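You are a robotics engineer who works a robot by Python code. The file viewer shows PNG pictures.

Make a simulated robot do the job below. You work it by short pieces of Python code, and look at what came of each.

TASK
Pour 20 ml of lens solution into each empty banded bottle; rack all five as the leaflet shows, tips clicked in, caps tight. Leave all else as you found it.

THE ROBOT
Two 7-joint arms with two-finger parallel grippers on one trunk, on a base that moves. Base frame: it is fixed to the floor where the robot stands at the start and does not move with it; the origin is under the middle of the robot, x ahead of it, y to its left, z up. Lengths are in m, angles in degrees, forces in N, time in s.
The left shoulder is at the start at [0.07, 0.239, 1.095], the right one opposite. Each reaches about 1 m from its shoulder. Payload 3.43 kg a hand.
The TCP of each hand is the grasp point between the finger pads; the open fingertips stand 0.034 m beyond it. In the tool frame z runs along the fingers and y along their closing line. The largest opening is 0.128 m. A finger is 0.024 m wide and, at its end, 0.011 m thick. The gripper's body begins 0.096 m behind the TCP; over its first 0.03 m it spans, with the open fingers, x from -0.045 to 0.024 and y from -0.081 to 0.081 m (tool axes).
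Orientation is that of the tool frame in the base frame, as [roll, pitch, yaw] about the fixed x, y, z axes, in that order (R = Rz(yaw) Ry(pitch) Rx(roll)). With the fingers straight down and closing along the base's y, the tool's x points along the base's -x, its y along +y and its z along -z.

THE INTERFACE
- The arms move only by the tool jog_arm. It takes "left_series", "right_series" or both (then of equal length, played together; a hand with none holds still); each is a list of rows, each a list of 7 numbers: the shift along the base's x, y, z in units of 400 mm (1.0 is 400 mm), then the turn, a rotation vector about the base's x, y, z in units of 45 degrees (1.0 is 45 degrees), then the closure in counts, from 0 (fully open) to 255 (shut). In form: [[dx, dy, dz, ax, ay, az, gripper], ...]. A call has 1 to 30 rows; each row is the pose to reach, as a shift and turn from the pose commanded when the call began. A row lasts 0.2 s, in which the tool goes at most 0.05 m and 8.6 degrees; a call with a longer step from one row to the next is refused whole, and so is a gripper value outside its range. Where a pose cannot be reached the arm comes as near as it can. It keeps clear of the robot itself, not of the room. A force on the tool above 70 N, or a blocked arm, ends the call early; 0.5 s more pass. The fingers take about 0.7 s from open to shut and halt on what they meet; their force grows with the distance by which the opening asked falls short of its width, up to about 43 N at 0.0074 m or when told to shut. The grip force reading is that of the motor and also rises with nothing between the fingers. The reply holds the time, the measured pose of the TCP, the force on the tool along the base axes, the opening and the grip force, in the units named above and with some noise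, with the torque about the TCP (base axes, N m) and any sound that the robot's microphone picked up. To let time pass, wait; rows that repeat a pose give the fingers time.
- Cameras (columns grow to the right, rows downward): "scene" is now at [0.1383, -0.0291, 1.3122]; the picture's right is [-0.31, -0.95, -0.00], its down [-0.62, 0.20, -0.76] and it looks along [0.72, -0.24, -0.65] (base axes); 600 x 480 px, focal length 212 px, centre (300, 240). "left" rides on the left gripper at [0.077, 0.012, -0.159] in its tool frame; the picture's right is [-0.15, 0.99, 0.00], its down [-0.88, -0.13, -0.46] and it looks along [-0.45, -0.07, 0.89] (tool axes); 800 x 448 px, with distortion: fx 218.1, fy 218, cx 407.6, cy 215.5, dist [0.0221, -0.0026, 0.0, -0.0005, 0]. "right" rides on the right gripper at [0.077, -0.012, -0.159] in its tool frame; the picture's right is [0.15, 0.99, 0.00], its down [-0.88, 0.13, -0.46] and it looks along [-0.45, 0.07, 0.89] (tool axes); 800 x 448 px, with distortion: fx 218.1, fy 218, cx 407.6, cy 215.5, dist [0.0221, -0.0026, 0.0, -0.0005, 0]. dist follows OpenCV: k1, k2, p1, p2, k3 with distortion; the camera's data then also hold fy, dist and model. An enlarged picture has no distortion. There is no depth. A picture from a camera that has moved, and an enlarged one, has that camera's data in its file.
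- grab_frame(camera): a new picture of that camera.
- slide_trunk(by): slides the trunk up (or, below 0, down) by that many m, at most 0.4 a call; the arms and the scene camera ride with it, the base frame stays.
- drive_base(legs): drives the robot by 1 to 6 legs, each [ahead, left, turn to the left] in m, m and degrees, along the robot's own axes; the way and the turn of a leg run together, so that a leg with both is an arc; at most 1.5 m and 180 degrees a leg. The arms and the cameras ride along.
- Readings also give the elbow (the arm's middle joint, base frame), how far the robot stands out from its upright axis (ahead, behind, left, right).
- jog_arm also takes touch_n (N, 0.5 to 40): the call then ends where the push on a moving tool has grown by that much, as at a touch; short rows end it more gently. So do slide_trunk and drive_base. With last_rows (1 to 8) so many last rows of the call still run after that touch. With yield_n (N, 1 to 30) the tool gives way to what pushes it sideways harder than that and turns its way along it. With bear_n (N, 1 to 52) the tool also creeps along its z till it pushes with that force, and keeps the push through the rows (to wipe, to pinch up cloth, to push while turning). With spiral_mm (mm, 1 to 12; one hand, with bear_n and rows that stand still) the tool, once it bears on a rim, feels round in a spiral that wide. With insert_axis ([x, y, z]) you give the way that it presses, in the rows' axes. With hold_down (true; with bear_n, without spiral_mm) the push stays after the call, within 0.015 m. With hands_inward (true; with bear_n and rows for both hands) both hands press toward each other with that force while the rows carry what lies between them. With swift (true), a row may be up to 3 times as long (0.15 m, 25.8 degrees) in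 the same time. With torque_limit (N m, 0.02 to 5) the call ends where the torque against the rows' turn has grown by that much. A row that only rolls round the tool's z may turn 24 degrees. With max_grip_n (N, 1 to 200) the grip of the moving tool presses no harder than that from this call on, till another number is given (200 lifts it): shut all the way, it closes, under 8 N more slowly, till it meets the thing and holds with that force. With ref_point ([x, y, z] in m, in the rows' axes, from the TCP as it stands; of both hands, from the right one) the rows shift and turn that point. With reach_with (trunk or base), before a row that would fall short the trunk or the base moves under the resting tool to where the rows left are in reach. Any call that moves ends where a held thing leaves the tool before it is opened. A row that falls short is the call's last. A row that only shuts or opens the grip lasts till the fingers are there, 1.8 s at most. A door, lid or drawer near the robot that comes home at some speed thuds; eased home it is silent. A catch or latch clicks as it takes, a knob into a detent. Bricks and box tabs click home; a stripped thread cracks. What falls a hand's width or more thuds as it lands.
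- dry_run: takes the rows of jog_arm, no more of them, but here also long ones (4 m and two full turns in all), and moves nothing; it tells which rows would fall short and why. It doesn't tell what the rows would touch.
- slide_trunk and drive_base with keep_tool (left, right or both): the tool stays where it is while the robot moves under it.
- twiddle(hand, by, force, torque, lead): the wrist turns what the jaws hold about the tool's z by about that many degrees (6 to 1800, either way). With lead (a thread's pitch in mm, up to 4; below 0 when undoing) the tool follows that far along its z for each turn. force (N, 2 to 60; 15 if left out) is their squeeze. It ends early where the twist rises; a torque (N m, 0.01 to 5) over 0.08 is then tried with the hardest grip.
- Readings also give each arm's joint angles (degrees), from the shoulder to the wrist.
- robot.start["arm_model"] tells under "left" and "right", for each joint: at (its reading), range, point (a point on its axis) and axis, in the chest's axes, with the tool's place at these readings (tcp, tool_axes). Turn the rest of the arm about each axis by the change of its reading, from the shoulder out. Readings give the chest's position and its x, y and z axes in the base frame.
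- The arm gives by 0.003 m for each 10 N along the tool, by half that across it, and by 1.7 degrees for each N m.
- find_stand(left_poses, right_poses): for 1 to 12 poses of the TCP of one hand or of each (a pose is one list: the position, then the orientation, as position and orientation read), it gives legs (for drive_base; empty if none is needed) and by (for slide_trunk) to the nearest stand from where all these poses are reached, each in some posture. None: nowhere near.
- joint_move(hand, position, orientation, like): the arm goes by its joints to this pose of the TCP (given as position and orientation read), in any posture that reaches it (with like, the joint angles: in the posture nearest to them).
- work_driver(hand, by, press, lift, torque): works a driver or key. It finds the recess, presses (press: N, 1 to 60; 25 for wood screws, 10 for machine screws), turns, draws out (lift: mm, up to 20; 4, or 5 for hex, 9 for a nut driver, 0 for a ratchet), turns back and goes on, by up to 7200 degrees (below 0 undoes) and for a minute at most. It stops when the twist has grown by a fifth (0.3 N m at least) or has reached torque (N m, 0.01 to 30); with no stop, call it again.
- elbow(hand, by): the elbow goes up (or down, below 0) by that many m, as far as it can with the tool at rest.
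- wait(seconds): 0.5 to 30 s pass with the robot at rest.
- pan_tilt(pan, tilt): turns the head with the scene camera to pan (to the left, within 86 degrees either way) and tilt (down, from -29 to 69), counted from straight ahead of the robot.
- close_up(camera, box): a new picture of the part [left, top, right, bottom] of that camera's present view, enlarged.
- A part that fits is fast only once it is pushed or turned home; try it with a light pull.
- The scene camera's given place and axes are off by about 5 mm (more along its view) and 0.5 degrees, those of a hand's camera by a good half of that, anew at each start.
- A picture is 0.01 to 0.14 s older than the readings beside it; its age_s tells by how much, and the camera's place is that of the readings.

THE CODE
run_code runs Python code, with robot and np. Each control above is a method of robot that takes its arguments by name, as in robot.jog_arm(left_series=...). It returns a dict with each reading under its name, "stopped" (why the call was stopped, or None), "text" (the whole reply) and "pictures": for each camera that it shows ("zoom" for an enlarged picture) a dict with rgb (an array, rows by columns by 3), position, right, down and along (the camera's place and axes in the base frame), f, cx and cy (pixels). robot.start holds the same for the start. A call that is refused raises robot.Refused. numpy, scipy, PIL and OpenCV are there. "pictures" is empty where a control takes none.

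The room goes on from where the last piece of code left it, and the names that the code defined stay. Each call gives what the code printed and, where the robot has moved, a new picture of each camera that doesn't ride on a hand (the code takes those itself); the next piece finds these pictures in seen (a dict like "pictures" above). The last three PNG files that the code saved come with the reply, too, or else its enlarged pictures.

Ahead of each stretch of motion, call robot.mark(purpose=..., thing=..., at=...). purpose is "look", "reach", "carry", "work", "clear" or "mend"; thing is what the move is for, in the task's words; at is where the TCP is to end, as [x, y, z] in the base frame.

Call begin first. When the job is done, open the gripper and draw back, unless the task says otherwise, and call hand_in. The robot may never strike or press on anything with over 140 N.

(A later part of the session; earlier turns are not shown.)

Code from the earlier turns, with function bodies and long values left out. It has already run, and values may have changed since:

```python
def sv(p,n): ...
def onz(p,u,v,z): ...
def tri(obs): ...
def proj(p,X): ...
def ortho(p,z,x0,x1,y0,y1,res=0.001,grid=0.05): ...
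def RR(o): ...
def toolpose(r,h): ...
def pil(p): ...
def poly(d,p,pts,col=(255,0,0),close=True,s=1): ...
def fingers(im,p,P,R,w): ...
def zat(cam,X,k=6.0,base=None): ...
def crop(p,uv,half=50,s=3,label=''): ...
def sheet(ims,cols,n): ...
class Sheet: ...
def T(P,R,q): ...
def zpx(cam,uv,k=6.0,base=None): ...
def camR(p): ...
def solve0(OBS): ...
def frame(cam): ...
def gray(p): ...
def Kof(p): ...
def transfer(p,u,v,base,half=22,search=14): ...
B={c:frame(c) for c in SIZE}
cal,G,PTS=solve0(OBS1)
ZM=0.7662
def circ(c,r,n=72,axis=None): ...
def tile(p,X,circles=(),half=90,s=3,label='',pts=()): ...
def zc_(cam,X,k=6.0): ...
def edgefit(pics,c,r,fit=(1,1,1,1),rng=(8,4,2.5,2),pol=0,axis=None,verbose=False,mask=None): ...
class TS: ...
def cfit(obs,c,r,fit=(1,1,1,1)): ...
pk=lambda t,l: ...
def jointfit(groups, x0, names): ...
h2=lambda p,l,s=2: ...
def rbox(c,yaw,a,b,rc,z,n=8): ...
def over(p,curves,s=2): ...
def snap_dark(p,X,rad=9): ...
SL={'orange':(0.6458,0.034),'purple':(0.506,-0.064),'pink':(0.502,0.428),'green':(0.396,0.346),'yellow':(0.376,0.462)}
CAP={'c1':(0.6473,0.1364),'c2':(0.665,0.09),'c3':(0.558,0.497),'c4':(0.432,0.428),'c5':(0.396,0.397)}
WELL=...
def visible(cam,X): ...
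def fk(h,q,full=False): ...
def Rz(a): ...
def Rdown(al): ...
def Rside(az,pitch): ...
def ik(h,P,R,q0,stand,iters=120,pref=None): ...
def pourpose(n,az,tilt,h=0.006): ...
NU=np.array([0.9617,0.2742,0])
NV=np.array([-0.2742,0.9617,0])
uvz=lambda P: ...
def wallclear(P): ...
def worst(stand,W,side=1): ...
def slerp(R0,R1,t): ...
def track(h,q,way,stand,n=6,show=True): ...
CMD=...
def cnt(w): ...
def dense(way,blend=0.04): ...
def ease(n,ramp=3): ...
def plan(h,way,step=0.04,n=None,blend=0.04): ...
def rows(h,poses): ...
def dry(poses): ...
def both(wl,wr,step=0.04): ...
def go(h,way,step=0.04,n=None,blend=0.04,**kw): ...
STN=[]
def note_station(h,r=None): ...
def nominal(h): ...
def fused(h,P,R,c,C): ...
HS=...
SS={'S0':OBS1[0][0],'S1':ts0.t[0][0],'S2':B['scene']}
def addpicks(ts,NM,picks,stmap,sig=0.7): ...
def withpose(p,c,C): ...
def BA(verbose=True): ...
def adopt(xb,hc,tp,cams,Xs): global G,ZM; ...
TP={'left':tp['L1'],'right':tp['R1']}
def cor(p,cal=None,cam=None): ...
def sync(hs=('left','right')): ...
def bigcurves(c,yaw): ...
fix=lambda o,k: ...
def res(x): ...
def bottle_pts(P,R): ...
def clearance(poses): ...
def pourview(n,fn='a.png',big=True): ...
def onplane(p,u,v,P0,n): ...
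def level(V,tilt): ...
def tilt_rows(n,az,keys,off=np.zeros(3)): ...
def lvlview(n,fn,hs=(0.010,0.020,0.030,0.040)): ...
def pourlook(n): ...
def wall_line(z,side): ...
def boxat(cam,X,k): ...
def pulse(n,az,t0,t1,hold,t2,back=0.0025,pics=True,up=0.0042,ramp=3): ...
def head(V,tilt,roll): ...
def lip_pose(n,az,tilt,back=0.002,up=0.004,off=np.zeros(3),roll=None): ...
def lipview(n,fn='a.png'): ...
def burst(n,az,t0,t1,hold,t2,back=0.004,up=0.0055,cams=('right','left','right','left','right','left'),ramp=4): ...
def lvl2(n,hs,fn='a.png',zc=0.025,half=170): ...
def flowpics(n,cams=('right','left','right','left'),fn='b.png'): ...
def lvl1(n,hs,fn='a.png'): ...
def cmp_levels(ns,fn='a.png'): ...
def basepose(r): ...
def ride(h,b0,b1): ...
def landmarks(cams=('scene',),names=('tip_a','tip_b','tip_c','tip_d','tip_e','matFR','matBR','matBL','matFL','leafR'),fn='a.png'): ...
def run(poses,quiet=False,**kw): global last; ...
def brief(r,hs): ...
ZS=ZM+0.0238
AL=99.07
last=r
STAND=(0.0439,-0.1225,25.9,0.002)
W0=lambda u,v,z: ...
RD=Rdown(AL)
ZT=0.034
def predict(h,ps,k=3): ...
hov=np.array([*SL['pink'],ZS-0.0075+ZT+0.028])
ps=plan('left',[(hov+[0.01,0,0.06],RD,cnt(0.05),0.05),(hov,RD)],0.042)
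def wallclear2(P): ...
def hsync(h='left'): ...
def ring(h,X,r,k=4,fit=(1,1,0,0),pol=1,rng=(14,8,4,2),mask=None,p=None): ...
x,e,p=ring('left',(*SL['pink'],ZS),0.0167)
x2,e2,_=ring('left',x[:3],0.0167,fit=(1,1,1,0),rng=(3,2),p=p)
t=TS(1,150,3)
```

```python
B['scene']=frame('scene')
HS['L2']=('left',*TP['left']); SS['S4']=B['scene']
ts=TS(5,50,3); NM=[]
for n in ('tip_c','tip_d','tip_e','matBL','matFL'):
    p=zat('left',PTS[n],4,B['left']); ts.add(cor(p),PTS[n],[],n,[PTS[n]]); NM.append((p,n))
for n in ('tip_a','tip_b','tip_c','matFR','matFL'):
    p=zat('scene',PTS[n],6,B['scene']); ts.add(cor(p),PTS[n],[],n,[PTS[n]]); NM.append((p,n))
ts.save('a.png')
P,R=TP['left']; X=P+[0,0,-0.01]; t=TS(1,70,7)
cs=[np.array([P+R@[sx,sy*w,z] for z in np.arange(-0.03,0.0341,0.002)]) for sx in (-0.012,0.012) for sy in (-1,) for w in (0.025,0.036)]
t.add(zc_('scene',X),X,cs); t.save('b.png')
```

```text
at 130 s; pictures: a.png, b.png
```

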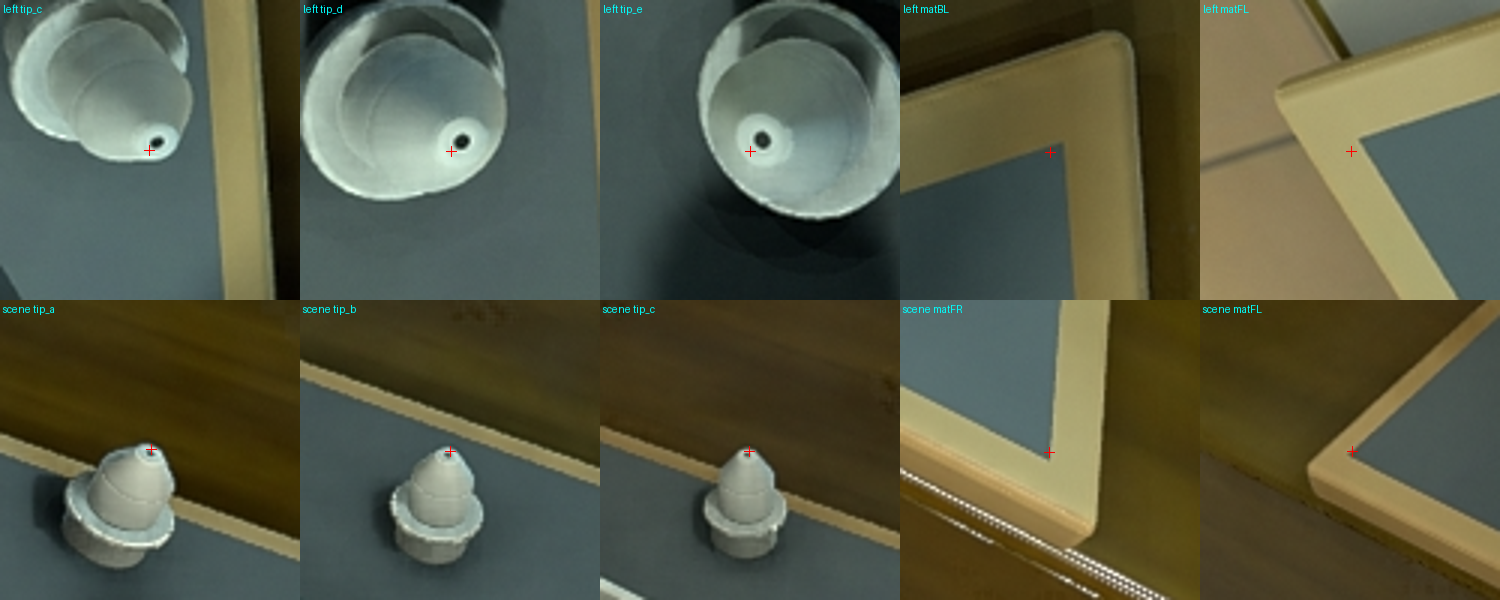

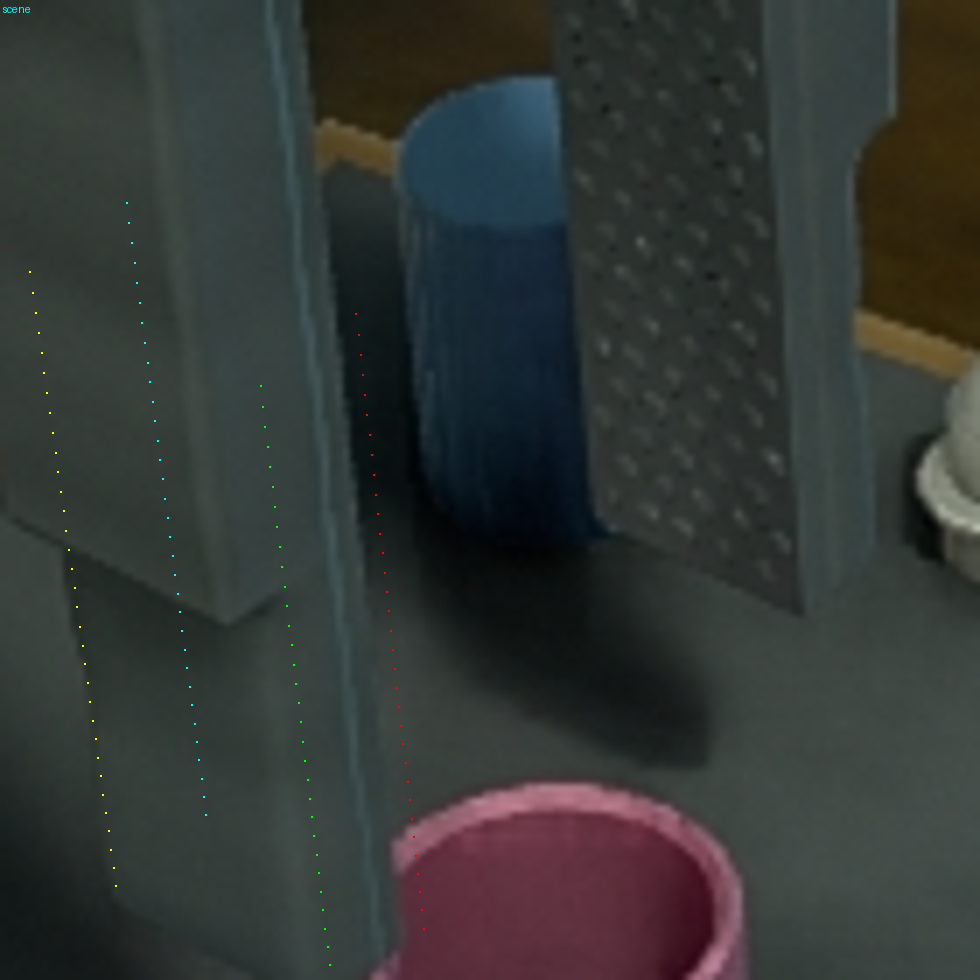

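```python
addpicks(ts,NM,[(156,142),(461,141),(762,140),(1063,141),(1359,139)],{'left':'L2'},0.5)
addpicks(ts,NM,[(149,455),(447,455),(747,454),(1050,461),(1350,457)],{'scene':'S4'},0.6)
xb,hc,tp,cams,Xs=BA(); adopt(xb,hc,tp,cams,Xs); TP['left']=tp['L2']
ZS=ZM+0.0238; ZW=ZM+0.017; ZB=ZM+0.0828
x,e,p=ring('left',(*SL['pink'],ZS),0.0167,fit=(1,1,0,1)); print(x,e,TP['left'][0]-CMD['left'][0],ZM)
```

```text
L0 ('L0', 'f2') [ 0.6 -1.5] | L0 ('L0', 'f4') [0.2 1.7] | R0 ('R0', 'f4') [-1.7 -1. ] | 
cost 16.9 scene [0.0002 0.0007 0.0068 0.0035 0.0076 0.0051] 
left [-0.002  -0.0004 -0.001   0.0026  0.0046  0.0009] [0.0001 0.0002 0.0008 0.001  0.0007 0.0007] 
right [ 0.0008  0.0022  0.001  -0.0005  0.0039 -0.0018] [0.0001 0.0003 0.0008 0.0009 0.0007 0.0006] 
G [ 0.0233 -0.1049  0.0534  0.0293  0.0118  0.0647  0.0338]
L0 [-0.1 -0.1  0.1 -0.   0.6 -0.1]
L1 [-0.1 -0.   0.3 -0.3 -0.1 -0.2]
R0 [ 0.1 -0.   0.2 -0.2  0.5  0.4]
R1 [ 0.1 -0.2 -0.4 -0.5 -0.4 -0.1]
R2 [ 0.3 -0.6 -0.4 -0.5  0.  -0.1]
L2 [-0.5 -0.5  0.2 -0.3 -0.1  0.9]
S0 [-0.1  0.3 -0.4 -0.4 -0.1 -0. ]
S2 [-0.1 -0.   0.1  0.   0.   0.1]
S3 [-0.  -0.  -0.  -0.1 -0.1  0. ]
S4 [ 0.1 -0.2  0.2  0.5  0.3 -0. ]
leafL [0.6806 0.554  0.7709] [ 0.3  0.2 -0.3] [0.7 0.9 0.8]
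leafR [0.811  0.1737 0.7709] [ 0.3  0.1 -0.3] [0.5 0.4 0.7]
matBL [0.5755 0.5462 0.7686] [ 0.3  0.3 -0.3] [0.5 0.6 0.7]
matBR [ 0.7516 -0.0672  0.7686] [ 0.3 -0.1 -0.3] [0.5 0.4 0.7]
matFL [0.3084 0.4694 0.7686] [ 0.1  0.2 -0.3] [0.6 0.6 0.7]
matFR [ 0.4845 -0.1441  0.7686] [ 0.1 -0.1 -0.3] [0.5 0.4 0.7]
tip_a [0.7149 0.0145 0.7927] [ 0.3 -0.  -0.3] [0.5 0.4 0.7]
tip_b [0.6365 0.2201 0.7927] [ 0.3  0.1 -0.3] [0.4 0.4 0.7]
tip_c [0.61   0.3754 0.7927] [ 0.2  0.2 -0.3] [0.5 0.5 0.7]
tip_d [0.5819 0.4537 0.7927] [ 0.3  0.2 -0.3] [0.5 0.5 0.7]
tip_e [0.4414 0.4699 0.7927] [ 0.3  0.2 -0.3] [0.5 0.5 0.7]
shift [ 0.0003  0.0001 -0.0003]
[0.5018 0.4244 0.7924 0.0166] 0.19964437714261 [-0.0015  0.0022  0.0008] 0.7685845194756679
at 130 s; pictures: 604_zoom.png
```

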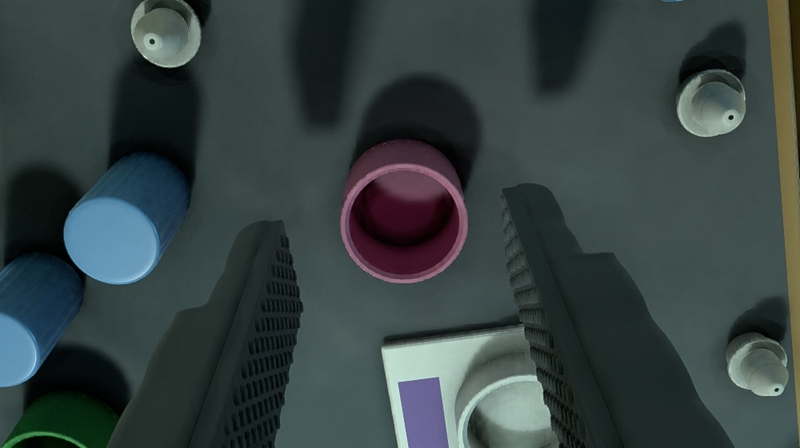

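```python
def rebase(h='left',k=1.0): CMD[h][0]=CMD[h][0]+k*(TP[h][0]-CMD[h][0])
def fl(P): return [float(x) for x in P]
SG=0.0075   # how deep the fingertips reach down a sleeve
def take(P,R,wopen,force,step=0.018):
    go('left',[(P,R,cnt(wopen))],step,quiet=True)
    return run({'left':[(np.array(P,float),R,255)]*2},max_grip_n=force)
def sleeve_to_well(n,via=()):
    P0=CMD['left'][0].copy(); hov=np.array([*WELL[n],ZW+0.007+(0.0238-SG)+ZT])
    robot.mark(purpose='carry',thing=n+' sleeve into its well',at=fl(hov-[0,0,0.021]))
    zt=0.878
    way=[(np.array([P0[0],P0[1],zt]),RD,None,0.03)]+list(via)+[(np.array([hov[0],hov[1],zt]),RD,None,0.03),(hov,RD)]
    r=go('left',way,0.042); return look_well(n)
def look_well(n):
    P,R=hsync(); top=P+R@[0,0,ZT-SG]; p=zc_('left',top-[0,0,0.012],3.5)
    def notpads(p,Q): return (np.abs((Q-P)@R[:,0])>0.008)*1.0
    xs,es=edgefit([p],top,0.0166,(1,1,1,0),rng=(10,6,3,2),pol=1,mask=notpads)
    out={}
    for m in WELL:
        if 0<abs(list(WELL).index(m)-list(WELL).index(n))<=0: pass
    def far(p,Q): return ((Q-np.array([*WELL[n],ZW]))@R[:,0]>0.004)*1.0
    t=TS(1,200,2.3); t.add(p,top-[0,0,0.012],[(xs[:3],xs[3]),((*WELL[n],ZW),0.0202),((*WELL[n],ZW-0.001),0.0171),(xs[:3]+R[:,2]*0.0238,0.0166)]); t.save('a.png')
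    print('sleeve top in tool',(R.T@(xs[:3]-P)*1000).round(1),round(es,2),'bottom - well (mm)',((xs[:3]+R[:,2]*0.0238-[*WELL[n],ZW])*1000).round(1))
    return xs,p
rebase(); take(np.array([x[0],x[1],ZS-SG+ZT]),RD,0.046,20)
xs,p=sleeve_to_well('pink'); sv(B['left'],'b.png')
```

```text
t 132.7
 left P [0.5028 0.4259 0.8193] dP(mm) [1.  1.5 0.4] dR [ 0.  -0.1  0.1] F [0.16, 0.18, 0.4] T [0.07, -0.1, -0.01] w 0.0325 gf 17.3 q [84, 45, -87, 92, 86, -89, -60] elbow uvz [0.31 0.45 1.06]
t 135.5
 left P [0.5688 0.1723 0.8411] dP(mm) [ 0.4 -1.9 -1.8] dR [-0.3 -0.1  0. ] F [0.1, -0.4, 0.6] T [0.01, -0.02, 0.02] w 0.0313 gf 20.1 q [86, 20, -86, 96, 86, -92, -31] elbow uvz [0.42 0.3  1.07]
sleeve top in tool [-1.6 -0.2 27. ] 0.02 bottom - well (mm) [-0.  -3.8  4.9]
at 135 s; pictures: scene, a.png, b.png
```

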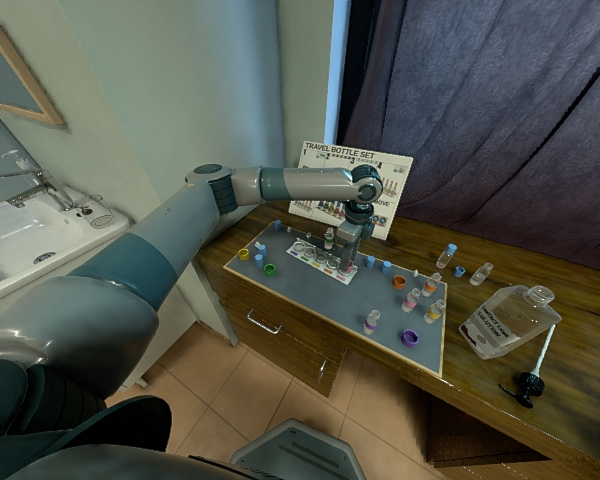

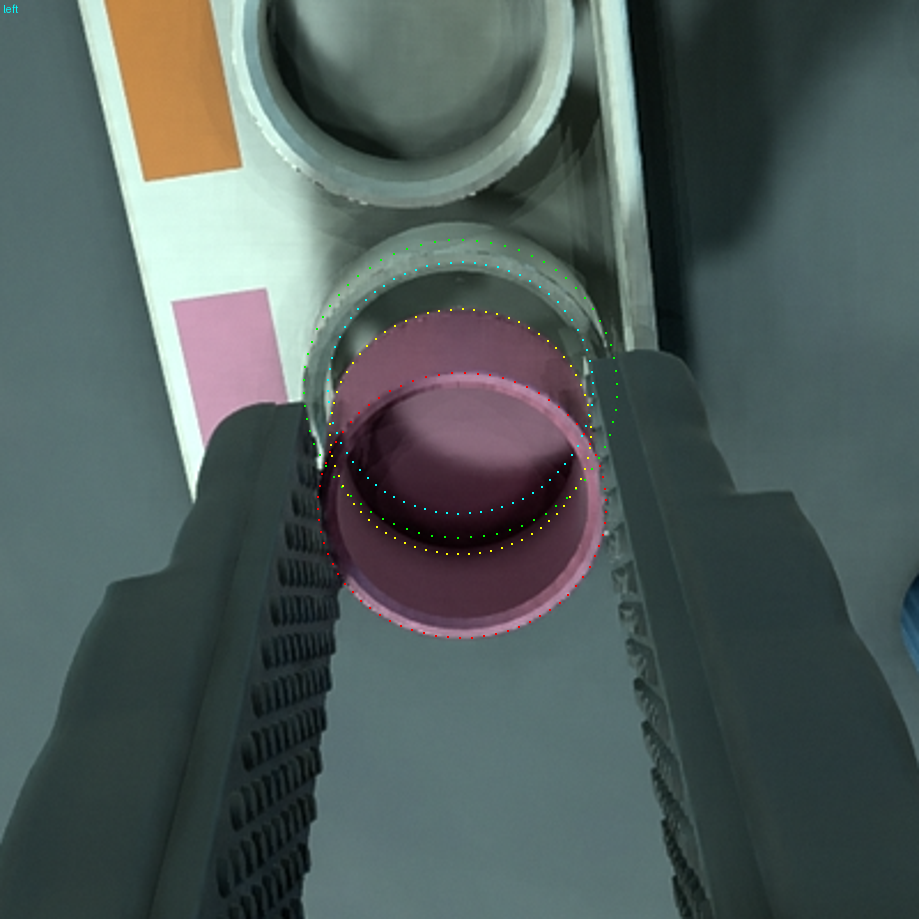

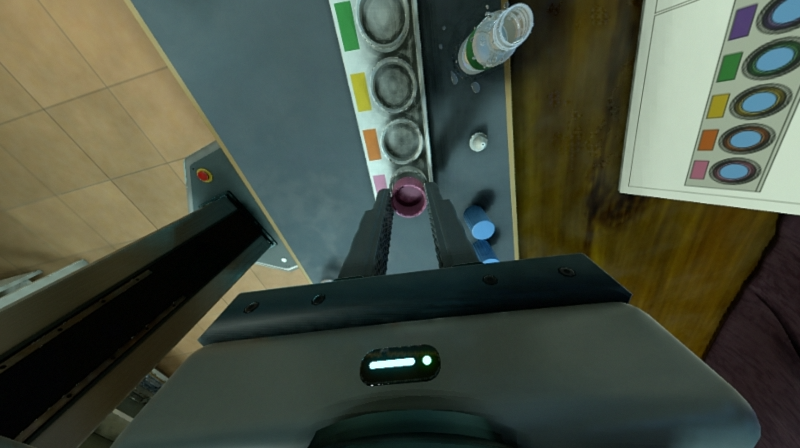

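```python
P,R=TP['left']; d=np.array([*WELL['pink'],ZW+0.0015])-(xs[:3]+R[:,2]*0.0238)
rebase(); go('left',[(CMD['left'][0]+d,RD)],n=2); xs,p=look_well('pink')
```

```text
t 136.4
 left P [0.5698 0.1774 0.8366] dP(mm) [ 1.5  1.5 -1.3] dR [-0.3 -0.1  0. ] F [-0.7, -0.3, -0.9] T [0.01, -0.02, -0.02] w 0.0313 gf 19.7 q [86, 21, -87, 96, 86, -91, -32] elbow uvz [0.42 0.31 1.07]
sleeve top in tool [-1.5 -0.2 26.9] 0.0 bottom - well (mm) [1.2 0.7 1.3]
at 136 s; pictures: scene, a.png
```

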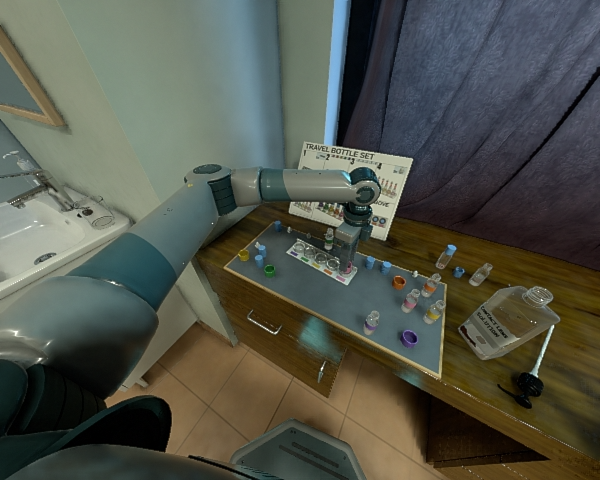

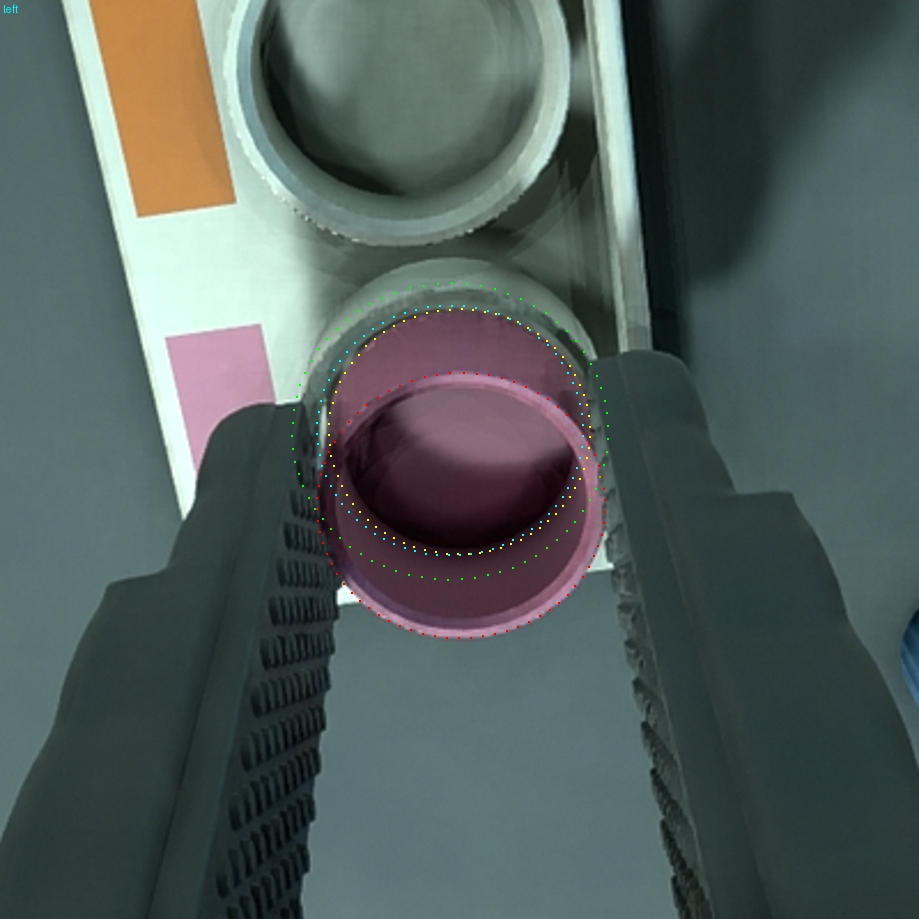

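```python
P0=CMD['left'][0]+np.array([-0.0006,0,0])
r=run({'left':[(P0-[0,0,d],RD,255) for d in np.arange(0.002,0.0201,0.003)]},touch_n=6)
print('sleeve top z',toolpose(r,'left')[0][2]-0.027)
xs,p=look_well('pink')
```

```text
t 137.8 STOP: stopped in row 5 (left hand): the force on the tool changed by as much as was asked; the commanded pose now lies on the row's line, as far along as the tool got
 left P [0.5703 0.1771 0.8351] dP(mm) [2.6 1.2 0.1] dR [-0.3 -0.1  0. ] F [-0.6, -0.4, 0.3] T [-0.02, -0.03, -0.01] w 0.0313 gf 19.8 q [86, 21, -87, 96, 86, -91, -32] elbow uvz [0.42 0.31 1.07]
  * stopped in row 5 (left hand): the force on the tool changed by as much as was asked; the commanded pose now lies on the row's line, as far along as the tool got
sleeve top z 0.8080999999999999
sleeve top in tool [-1.3 -0.1 26.5] 0.01 bottom - well (mm) [ 2.   1.1 -0.4]
at 138 s; pictures: scene, a.png
```

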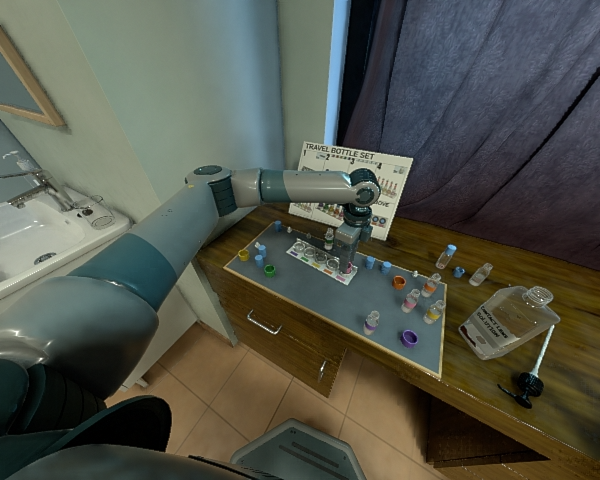

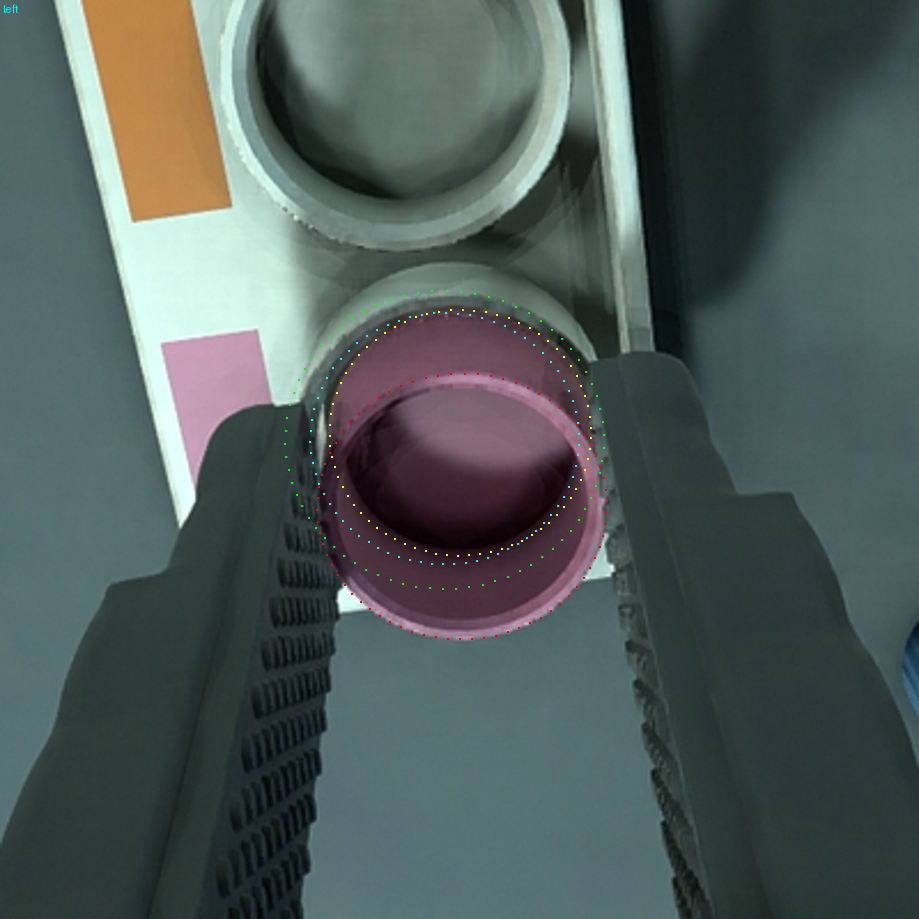

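```python
ORDER=['pink','orange','yellow','green','purple']
def fit_wells(ns,z=None,r=0.0201,k=3,show=True):
    out={}; t=TS(len(ns),130,1.8)
    for m in ns:
        X=(*WELL[m],ZW if z is None else z); p=zc_('left',X,k); P,R=TP['left']
        x,e=edgefit([p],X,r,(1,1,0,0),rng=(8,4,2),pol=1); x2,e2=edgefit([p],x[:3],r,(1,1,0,1),rng=(2,2),pol=1)
        print(m,'shift mm',((x2[:2]-WELL[m])*1000).round(2),'r',round(x2[3],5),round(e2,2)); out[m]=x2[:2]; t.add(p,x2[:3],[(x2[:3],x2[3])],m)
    if show: t.save('b.png')
    return out
w=fit_wells(['orange','yellow','green'])
P,R=TP['left']; t=TS(1,70,7); X=xs[:3]+R[:,2]*0.024+R[:,0]*0.012; t.add(zc_('left',X,6),X); 
t=TS(1,220,2.2); t.add(zc_('left',X,6),X); t.save('a.png')
B['scene']=frame('scene'); X=np.array([*WELL['pink'],ZW]); t=TS(1,70,7); t.add(zc_('scene',X),X); t.save('c.png')
```

```text
orange shift mm [ 1.05 -0.22] r 0.02026 0.13
yellow shift mm [0.96 0.05] r 0.0203 0.19
green shift mm [ 2.01 -2.43] r 0.01958 0.0
at 138 s; pictures: b.png, a.png, c.png
```

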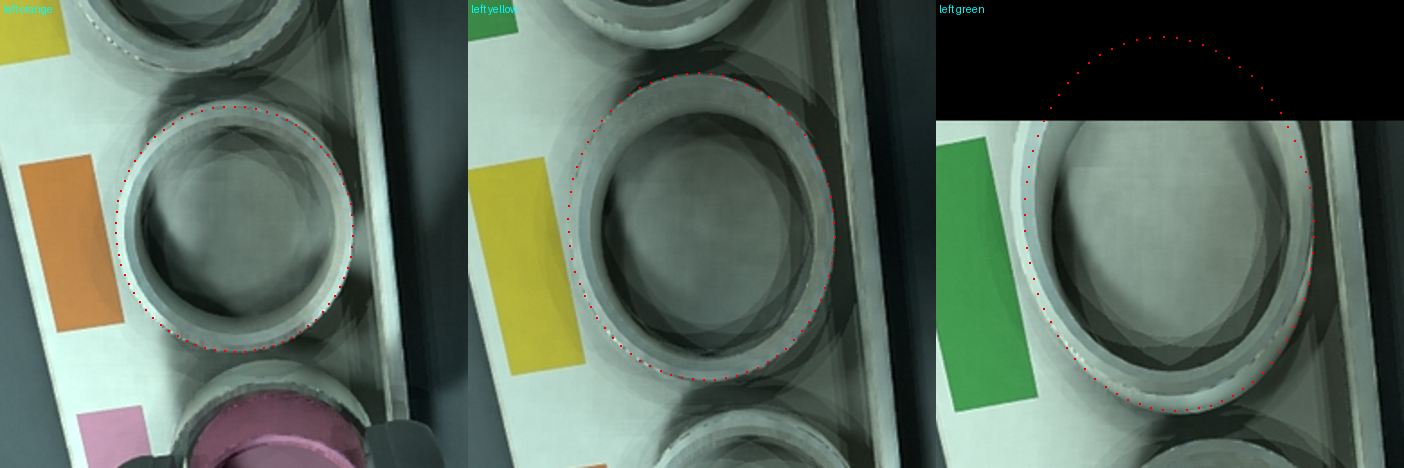

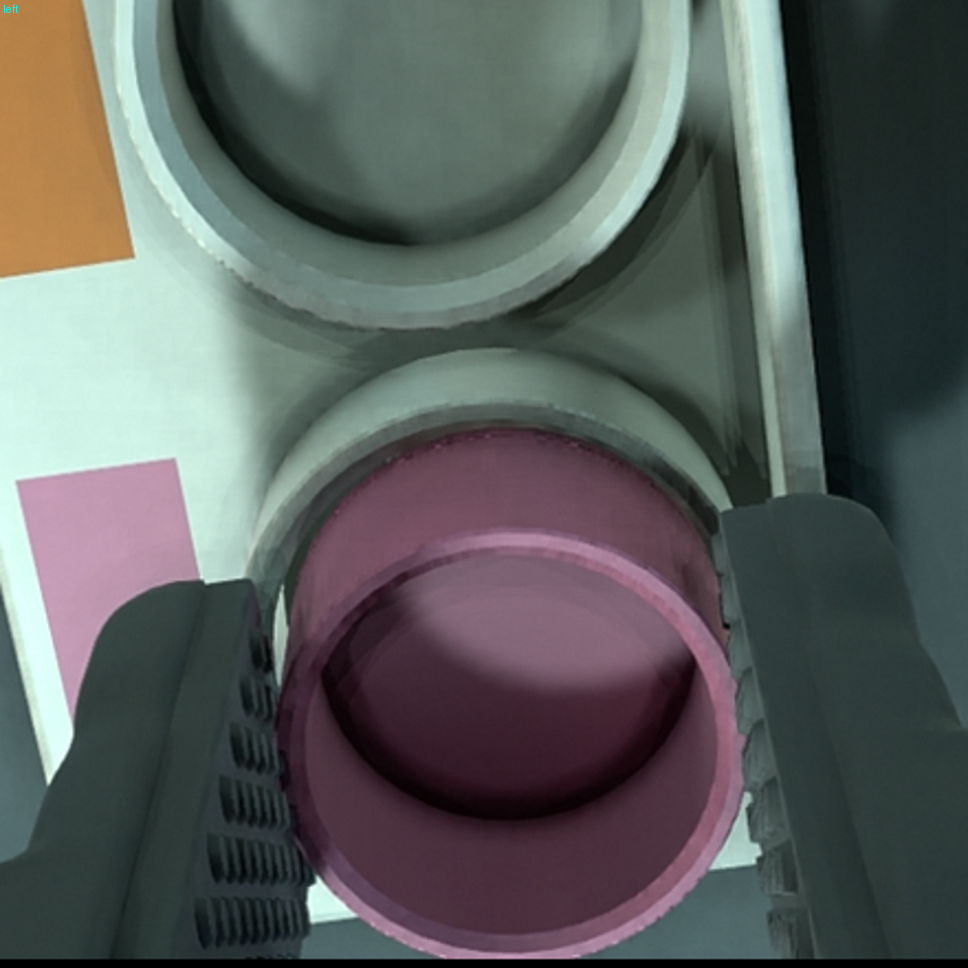

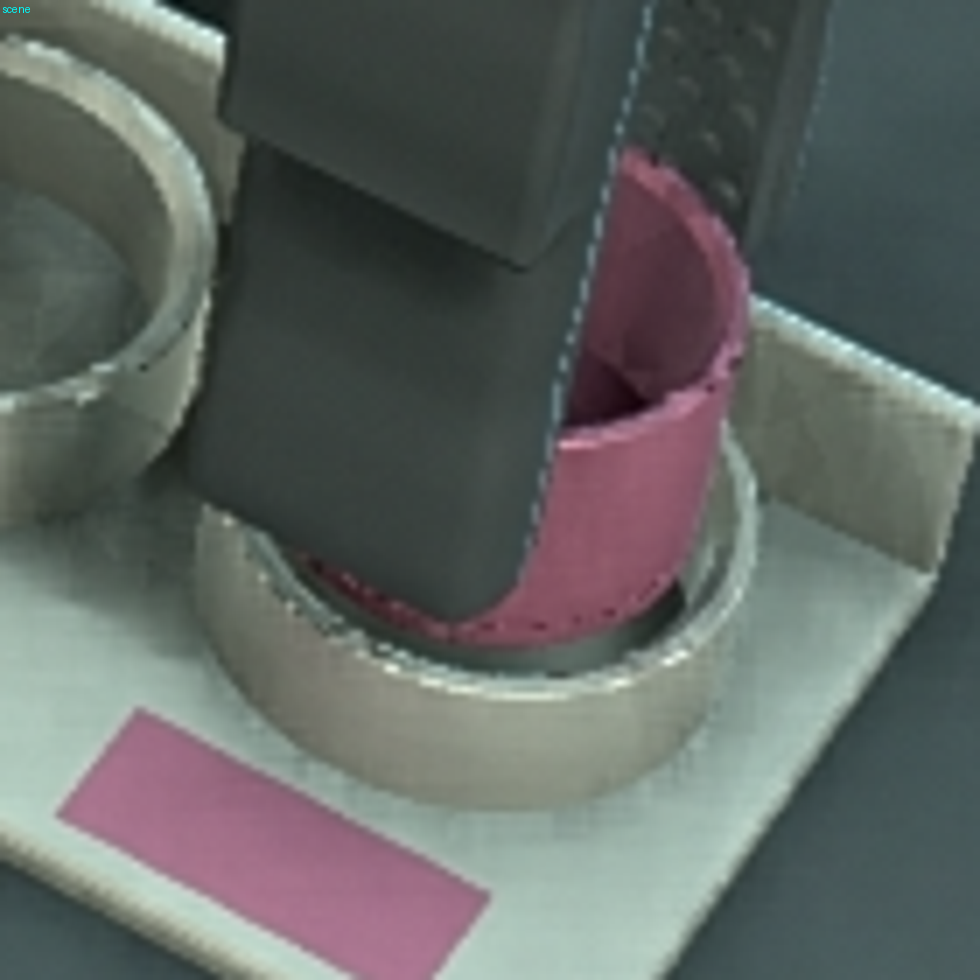

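```python
import inspect
xs,p=look_well('pink')
o=fit_wells(['orange','yellow'])
print(TP['left'])
```

```text
sleeve top in tool [-1.4 -0.1 26.6] 0.01 bottom - well (mm) [ 2.   1.1 -0.5]
orange shift mm [ 1.04 -0.21] r 0.02028 0.15
yellow shift mm [0.97 0.05] r 0.0203 0.13
(array([0.5702, 0.1768, 0.8355]), array([[-0.1597,  0.9872,  0.0026],
       [ 0.9872,  0.1597, -0.0038],
       [-0.0041,  0.0019, -1.    ]]))
at 138 s; pictures: a.png, b.png
```

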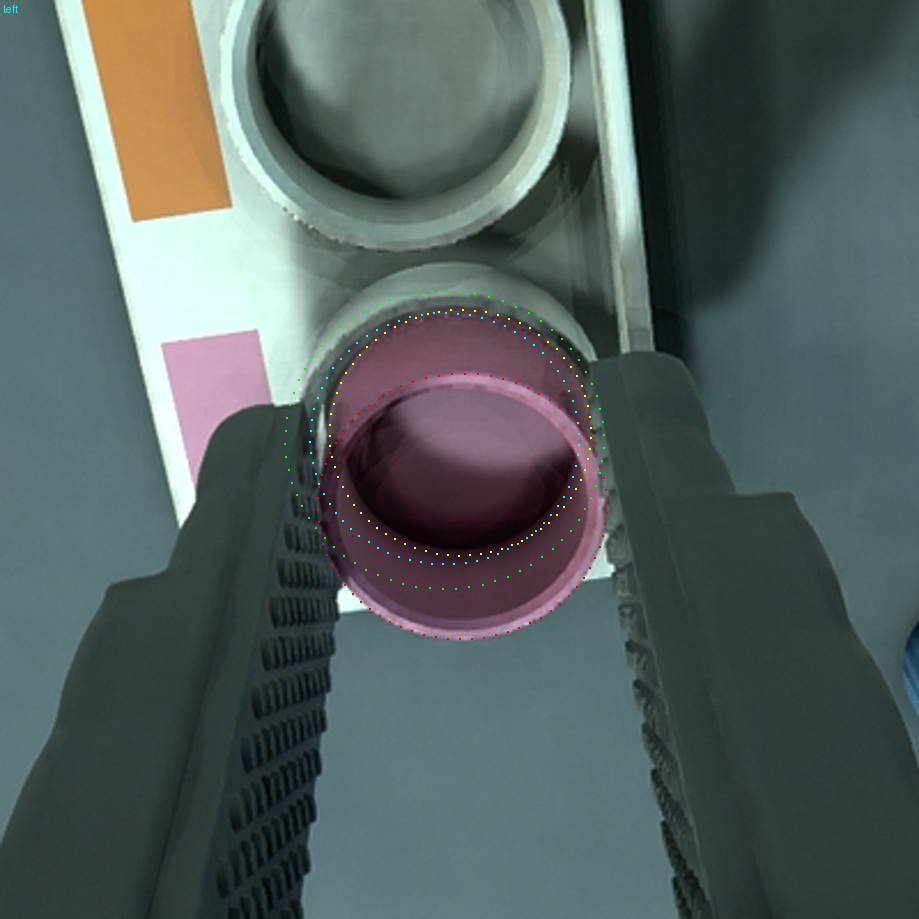

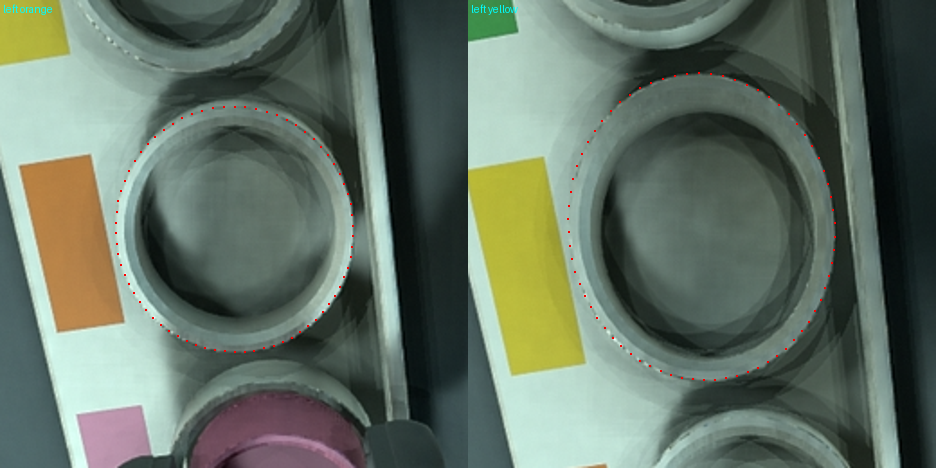

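```python
P=CMD['left'][0].copy(); d=np.array([-0.0012,-0.0014,0])
robot.mark(purpose='work',thing='press the pink sleeve into its well',at=fl(P+d-[0,0,0.014]))
ps=[(P+d*0.7+[0,0,0.001],RD,255),(P+d+[0,0,0.001],RD,255)]+[(P+d-[0,0,z],RD,255) for z in (0.002,0.006,0.010,0.014,0.017)]
r=run({'left':ps},touch_n=7)
print(r['text'])
```

```text
t 139.9 STOP: stopped in row 7 (left hand): the force on the tool changed by as much as was asked; the commanded pose now lies on the row's line, as far along as the tool got
 left P [0.5673 0.1758 0.824 ] dP(mm) [ 0.8  1.3 -0. ] dR [ 0.1 -0.4  0. ] F [-1.2, -0.8, 1.4] T [-0.02, -0.03, 0.02] w 0.0313 gf 19.8 q [85, 21, -88, 96, 85, -90, -31] elbow uvz [0.42 0.31 1.06]
  * stopped in row 7 (left hand): the force on the tool changed by as much as was asked; the commanded pose now lies on the row's line, as far along as the tool got
t: 139.9
left_position: [0.5673, 0.1758, 0.824]
left_orientation: [179.6, 0.0, 99.1]
left_wrist_force: [-1.2, -0.8, 1.4]
left_torque: [-0.02, -0.03, 0.02]
left_gripper_width: 0.0313
left_grasp_force: 19.8
left_joint angles: [84.6, 20.8, -87.7, 96.3, 84.6, -90.5, -31.4]
left_elbow: [0.3184, 0.4122, 1.0629]
right_position: [0.611, -0.3835, 0.9447]
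right_orientation: [179.8, -67.9, 62.1]
right_wrist_force: [-0.6, 1.3, -0.6]
right_torque: [0.01, 0.03, 0.01]
right_gripper_width: 0.0604
right_grasp_force: 0.1
right_joint angles: [61.8, 119.1, -87.2, 128.6, -0.2, 23.4, -103.6]
right_elbow: [0.2414, -0.7282, 1.1852]
left joints allow a turn about the tool's z of: [140.0, -210.0]
trunk travel left (down, up): [-0.577, 0.363]
robot x, y, heading: [0.0439, -0.1212, 25.9]
stands out: [0.67, 0.299, 0.424, 0.697]
chest position: [0.049, -0.1253, 1.0967]
chest axes: [[0.8993, 0.4374, -0.0023], [-0.4374, 0.8993, 0.0017], [0.0029, -0.0005, 1.0]]
head pan, tilt: [20.1, 42.0]
stopped in row 7 (left hand): the force on the tool changed by as much as was asked; the commanded pose now lies on the row's line, as far along as the tool got
at 140 s; pictures: scene
```

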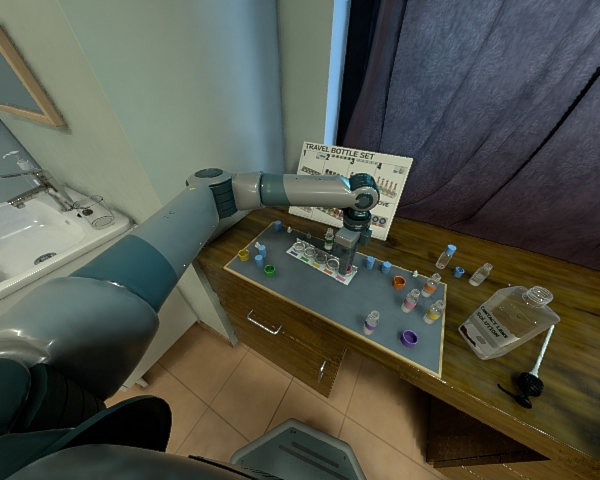

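```python
P=CMD['left'][0].copy()
r=run({'left':[(P,RD,255)]*5},bear_n=14)
print(r['text'])
xs,p=look_well('pink')
o=fit_wells(['orange','yellow'])
```

```text
t 141.0
 left P [0.5677 0.1755 0.8248] dP(mm) [1.2 1.  0. ] dR [-0.2 -0.9  0.1] F [0.01, 0.15, 9.98] T [0.1, -0.34, -0.01] w 0.0313 gf 19.7 q [84, 21, -88, 96, 84, -90, -31] elbow uvz [0.42 0.31 1.06]
t: 141.0
left_position: [0.5677, 0.1755, 0.8248]
left_orientation: [179.1, 0.3, 99.2]
left_wrist_force: [0.0, 0.2, 14.1]
left_mean force: [0.01, 0.15, 9.98]
left_torque: [0.1, -0.34, -0.01]
left_gripper_width: 0.0313
left_grasp_force: 19.7
left_joint angles: [84.4, 21.0, -87.6, 96.5, 84.1, -90.1, -31.4]
left_elbow: [0.3164, 0.4132, 1.0575]
right_position: [0.6105, -0.3837, 0.9449]
right_orientation: [179.8, -67.7, 62.2]
right_wrist_force: [-0.7, -0.1, 0.6]
right_mean force: [-0.06, 0.11, 0.04]
right_torque: [0.0, 0.03, 0.01]
right_gripper_width: 0.0604
right_grasp_force: 0.0
right_joint angles: [61.8, 119.0, -87.2, 128.5, -0.2, 23.4, -103.7]
right_elbow: [0.244, -0.728, 1.1818]
left joints allow a turn about the tool's z of: [140.0, -210.0]
trunk travel left (down, up): [-0.577, 0.363]
robot x, y, heading: [0.0439, -0.1212, 25.9]
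stands out: [0.669, 0.299, 0.426, 0.697]
chest position: [0.0465, -0.1252, 1.0978]
chest axes: [[0.8993, 0.4374, -0.0012], [-0.4374, 0.8993, 0.0017], [0.0019, -0.001, 1.0]]
head pan, tilt: [20.1, 42.0]
sleeve top in tool [-1.6 -0.1 27. ] 0.0 bottom - well (mm) [  0.1  -0.6 -12.3]
orange shift mm [ 0.02 -0.19] r 0.02029 0.16
yellow shift mm [ 0.1  -0.17] r 0.02023 0.23
at 141 s; pictures: scene, a.png, b.png
```

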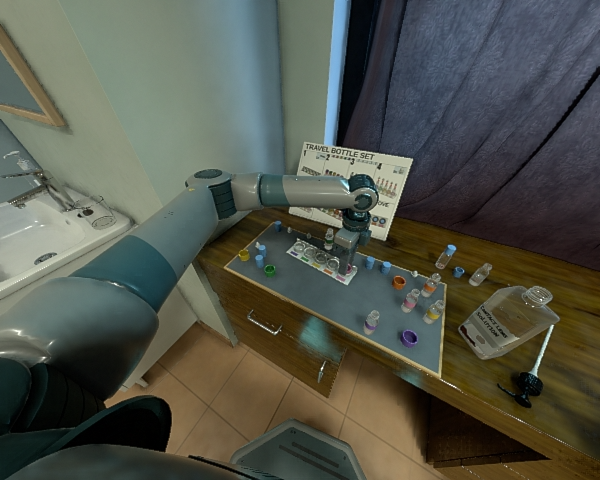

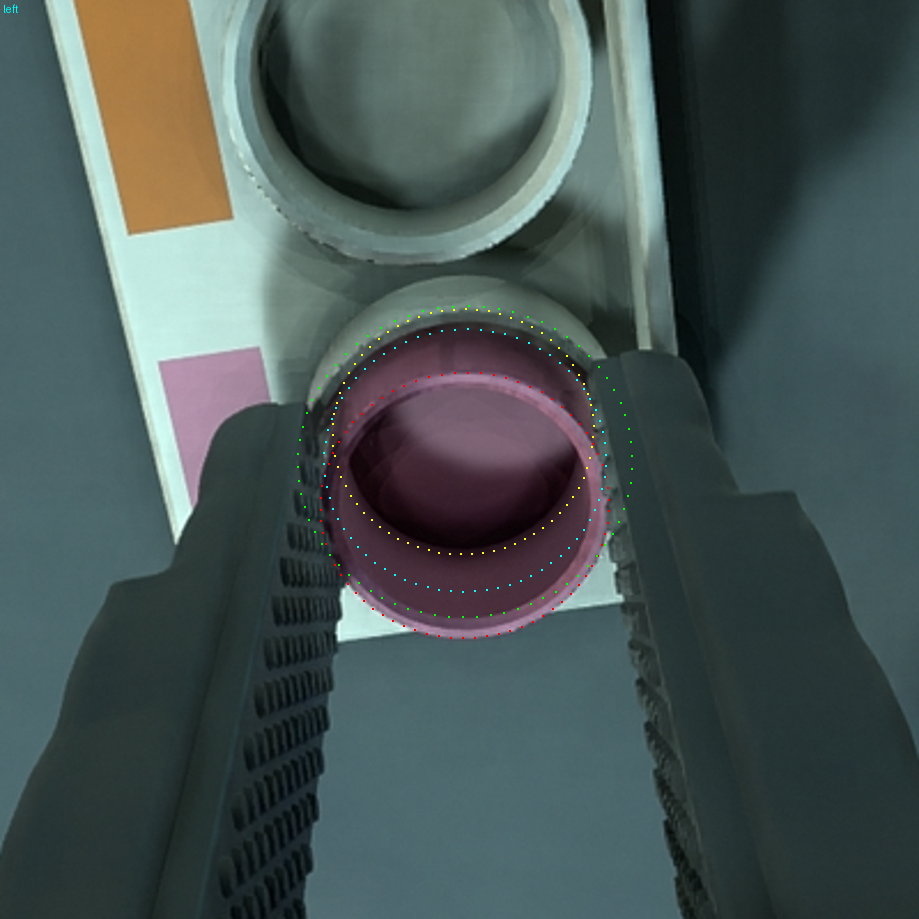

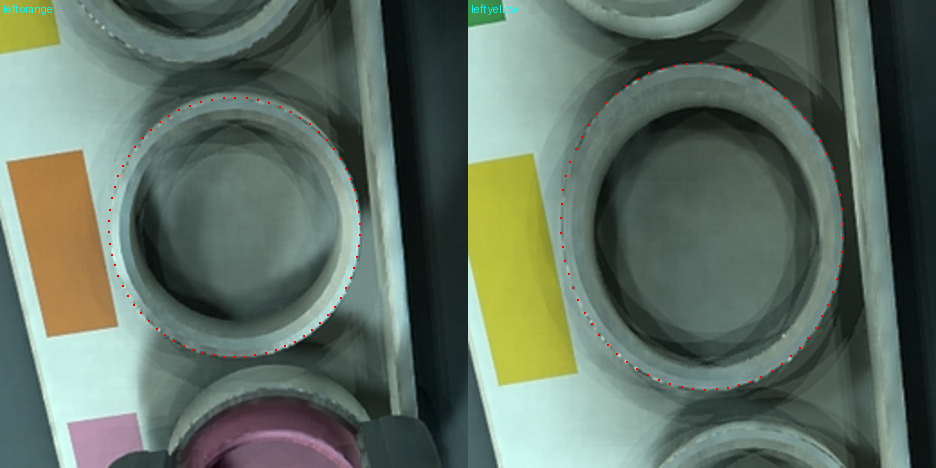

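```python
P=CMD['left'][0].copy(); print(P)
robot.mark(purpose='clear',thing='pink sleeve',at=fl(P+[0,0,0.002]))
r=run({'left':[(P+[0,0,0.001],RD,cnt(0.036)),(P+[0,0,0.002],RD,cnt(0.042)),(P+[0,0,0.002],RD,cnt(0.042))]})
print([l for l in r['text'].split('\n') if 'sound' in l or 'hear' in l])
Pn,Rn=hsync()
o=fit_wells(['orange','yellow'],show=False)
top=np.array([*WELL['pink'],ZW+0.011]); p=zc_('left',top,3.5)
xs,es=edgefit([p],top,0.0166,(1,1,1,0),rng=(10,6,3,2),pol=1); print(xs,es,(xs[2]-ZW)*1000, (xs[:2]-WELL['pink'])*1000)
t=TS(1,200,2.3); t.add(p,top,[(xs[:3],xs[3])]); t.save('a.png')
```

```text
[0.5665 0.1745 0.8248]
t 141.7
 left P [0.5688 0.1753 0.823 ] dP(mm) [ 2.3  0.8 -3.8] dR [ 0.2 -0.7  0.1] F [-2.5, -0.6, 9.1] T [0.15, -0.16, 0.05] w 0.0417 gf 0.1 q [84, 21, -88, 96, 84, -90, -31] elbow uvz [0.42 0.31 1.06]
[]
orange shift mm [ 2.98 -0.01] r 0.02043 0.1
yellow shift mm [ 2.37 -0.15] r 0.02021 0.11
[0.5697 0.1806 0.8139 0.0166] 0.0 28.336348321656658 [1.2081 6.401 ]
at 142 s; pictures: scene, a.png
```

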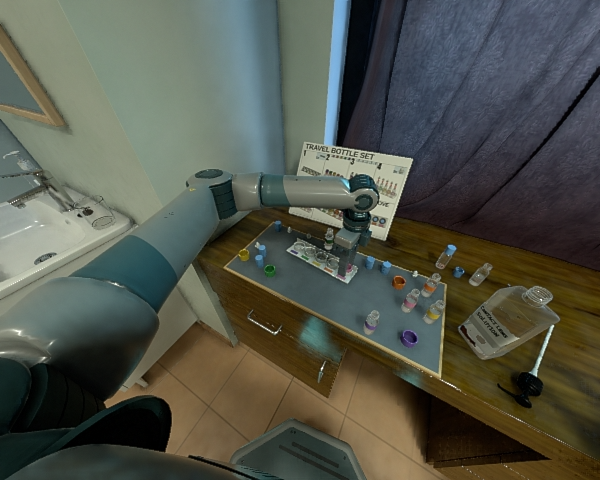

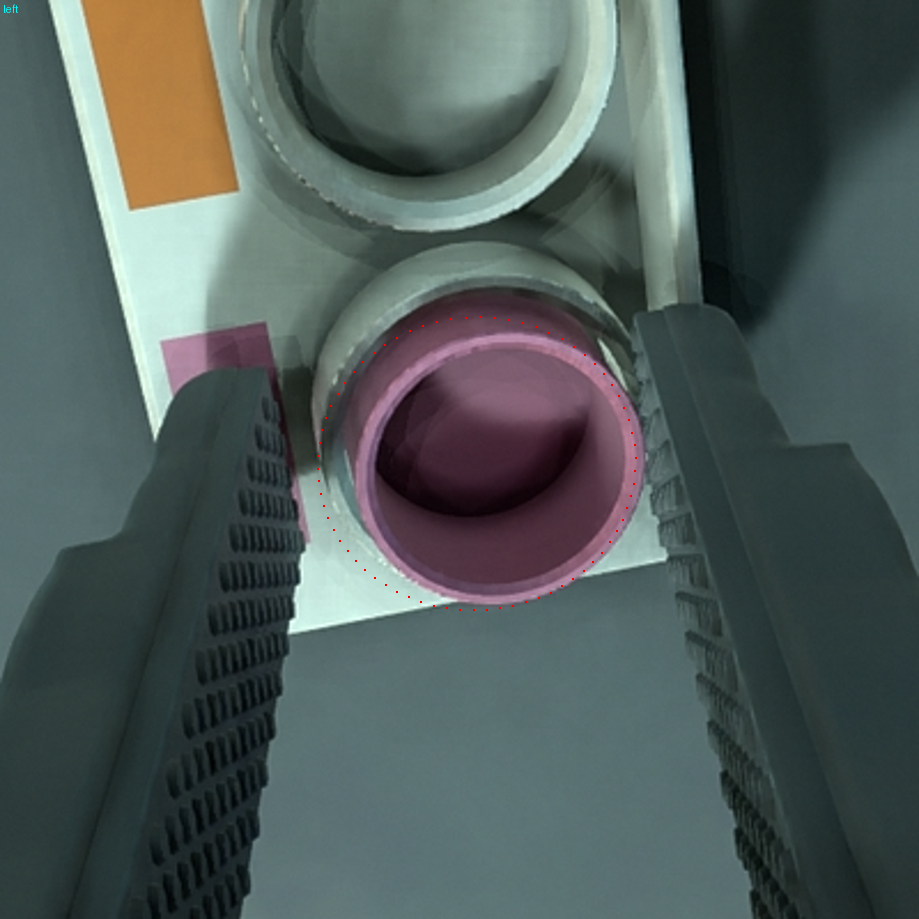

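```python
c0=np.array([*(np.array(WELL['pink'])+[0.0036,0]),ZW+0.011])
for z in (0.008,0.011,0.013):
    c=c0.copy(); c[2]=ZW+z
    xs,es=edgefit([p],c,0.0166,(1,1,1,0),rng=(5,3,2),pol=1); print(xs,es,(xs[2]-ZW)*1000, (xs[:2]-WELL['pink'])*1000)
t=TS(1,200,2.3); t.add(p,top,[(xs[:3],xs[3])]); t.save('a.png')
print(Pn,Rn, Rn.T@(xs[:3]-Pn))
```

```text
[0.5721 0.1773 0.8025 0.0166] 0.05586019435399099 16.890823678316067 [3.6041 3.1037]
[0.5732 0.1736 0.7985 0.0166] 0.14241092784097015 12.958091966047247 [ 4.7351 -0.5865]
[0.5732 0.1736 0.7988 0.0166] 0.17837931023153256 13.210707269474264 [ 4.7397 -0.5275]
[0.5685 0.1746 0.8235] [[-0.1609  0.9869  0.0123]
 [ 0.987   0.1609  0.0035]
 [ 0.0015  0.0127 -0.9999]] [-0.0018  0.0042  0.0247]
at 142 s; pictures: a.png
```

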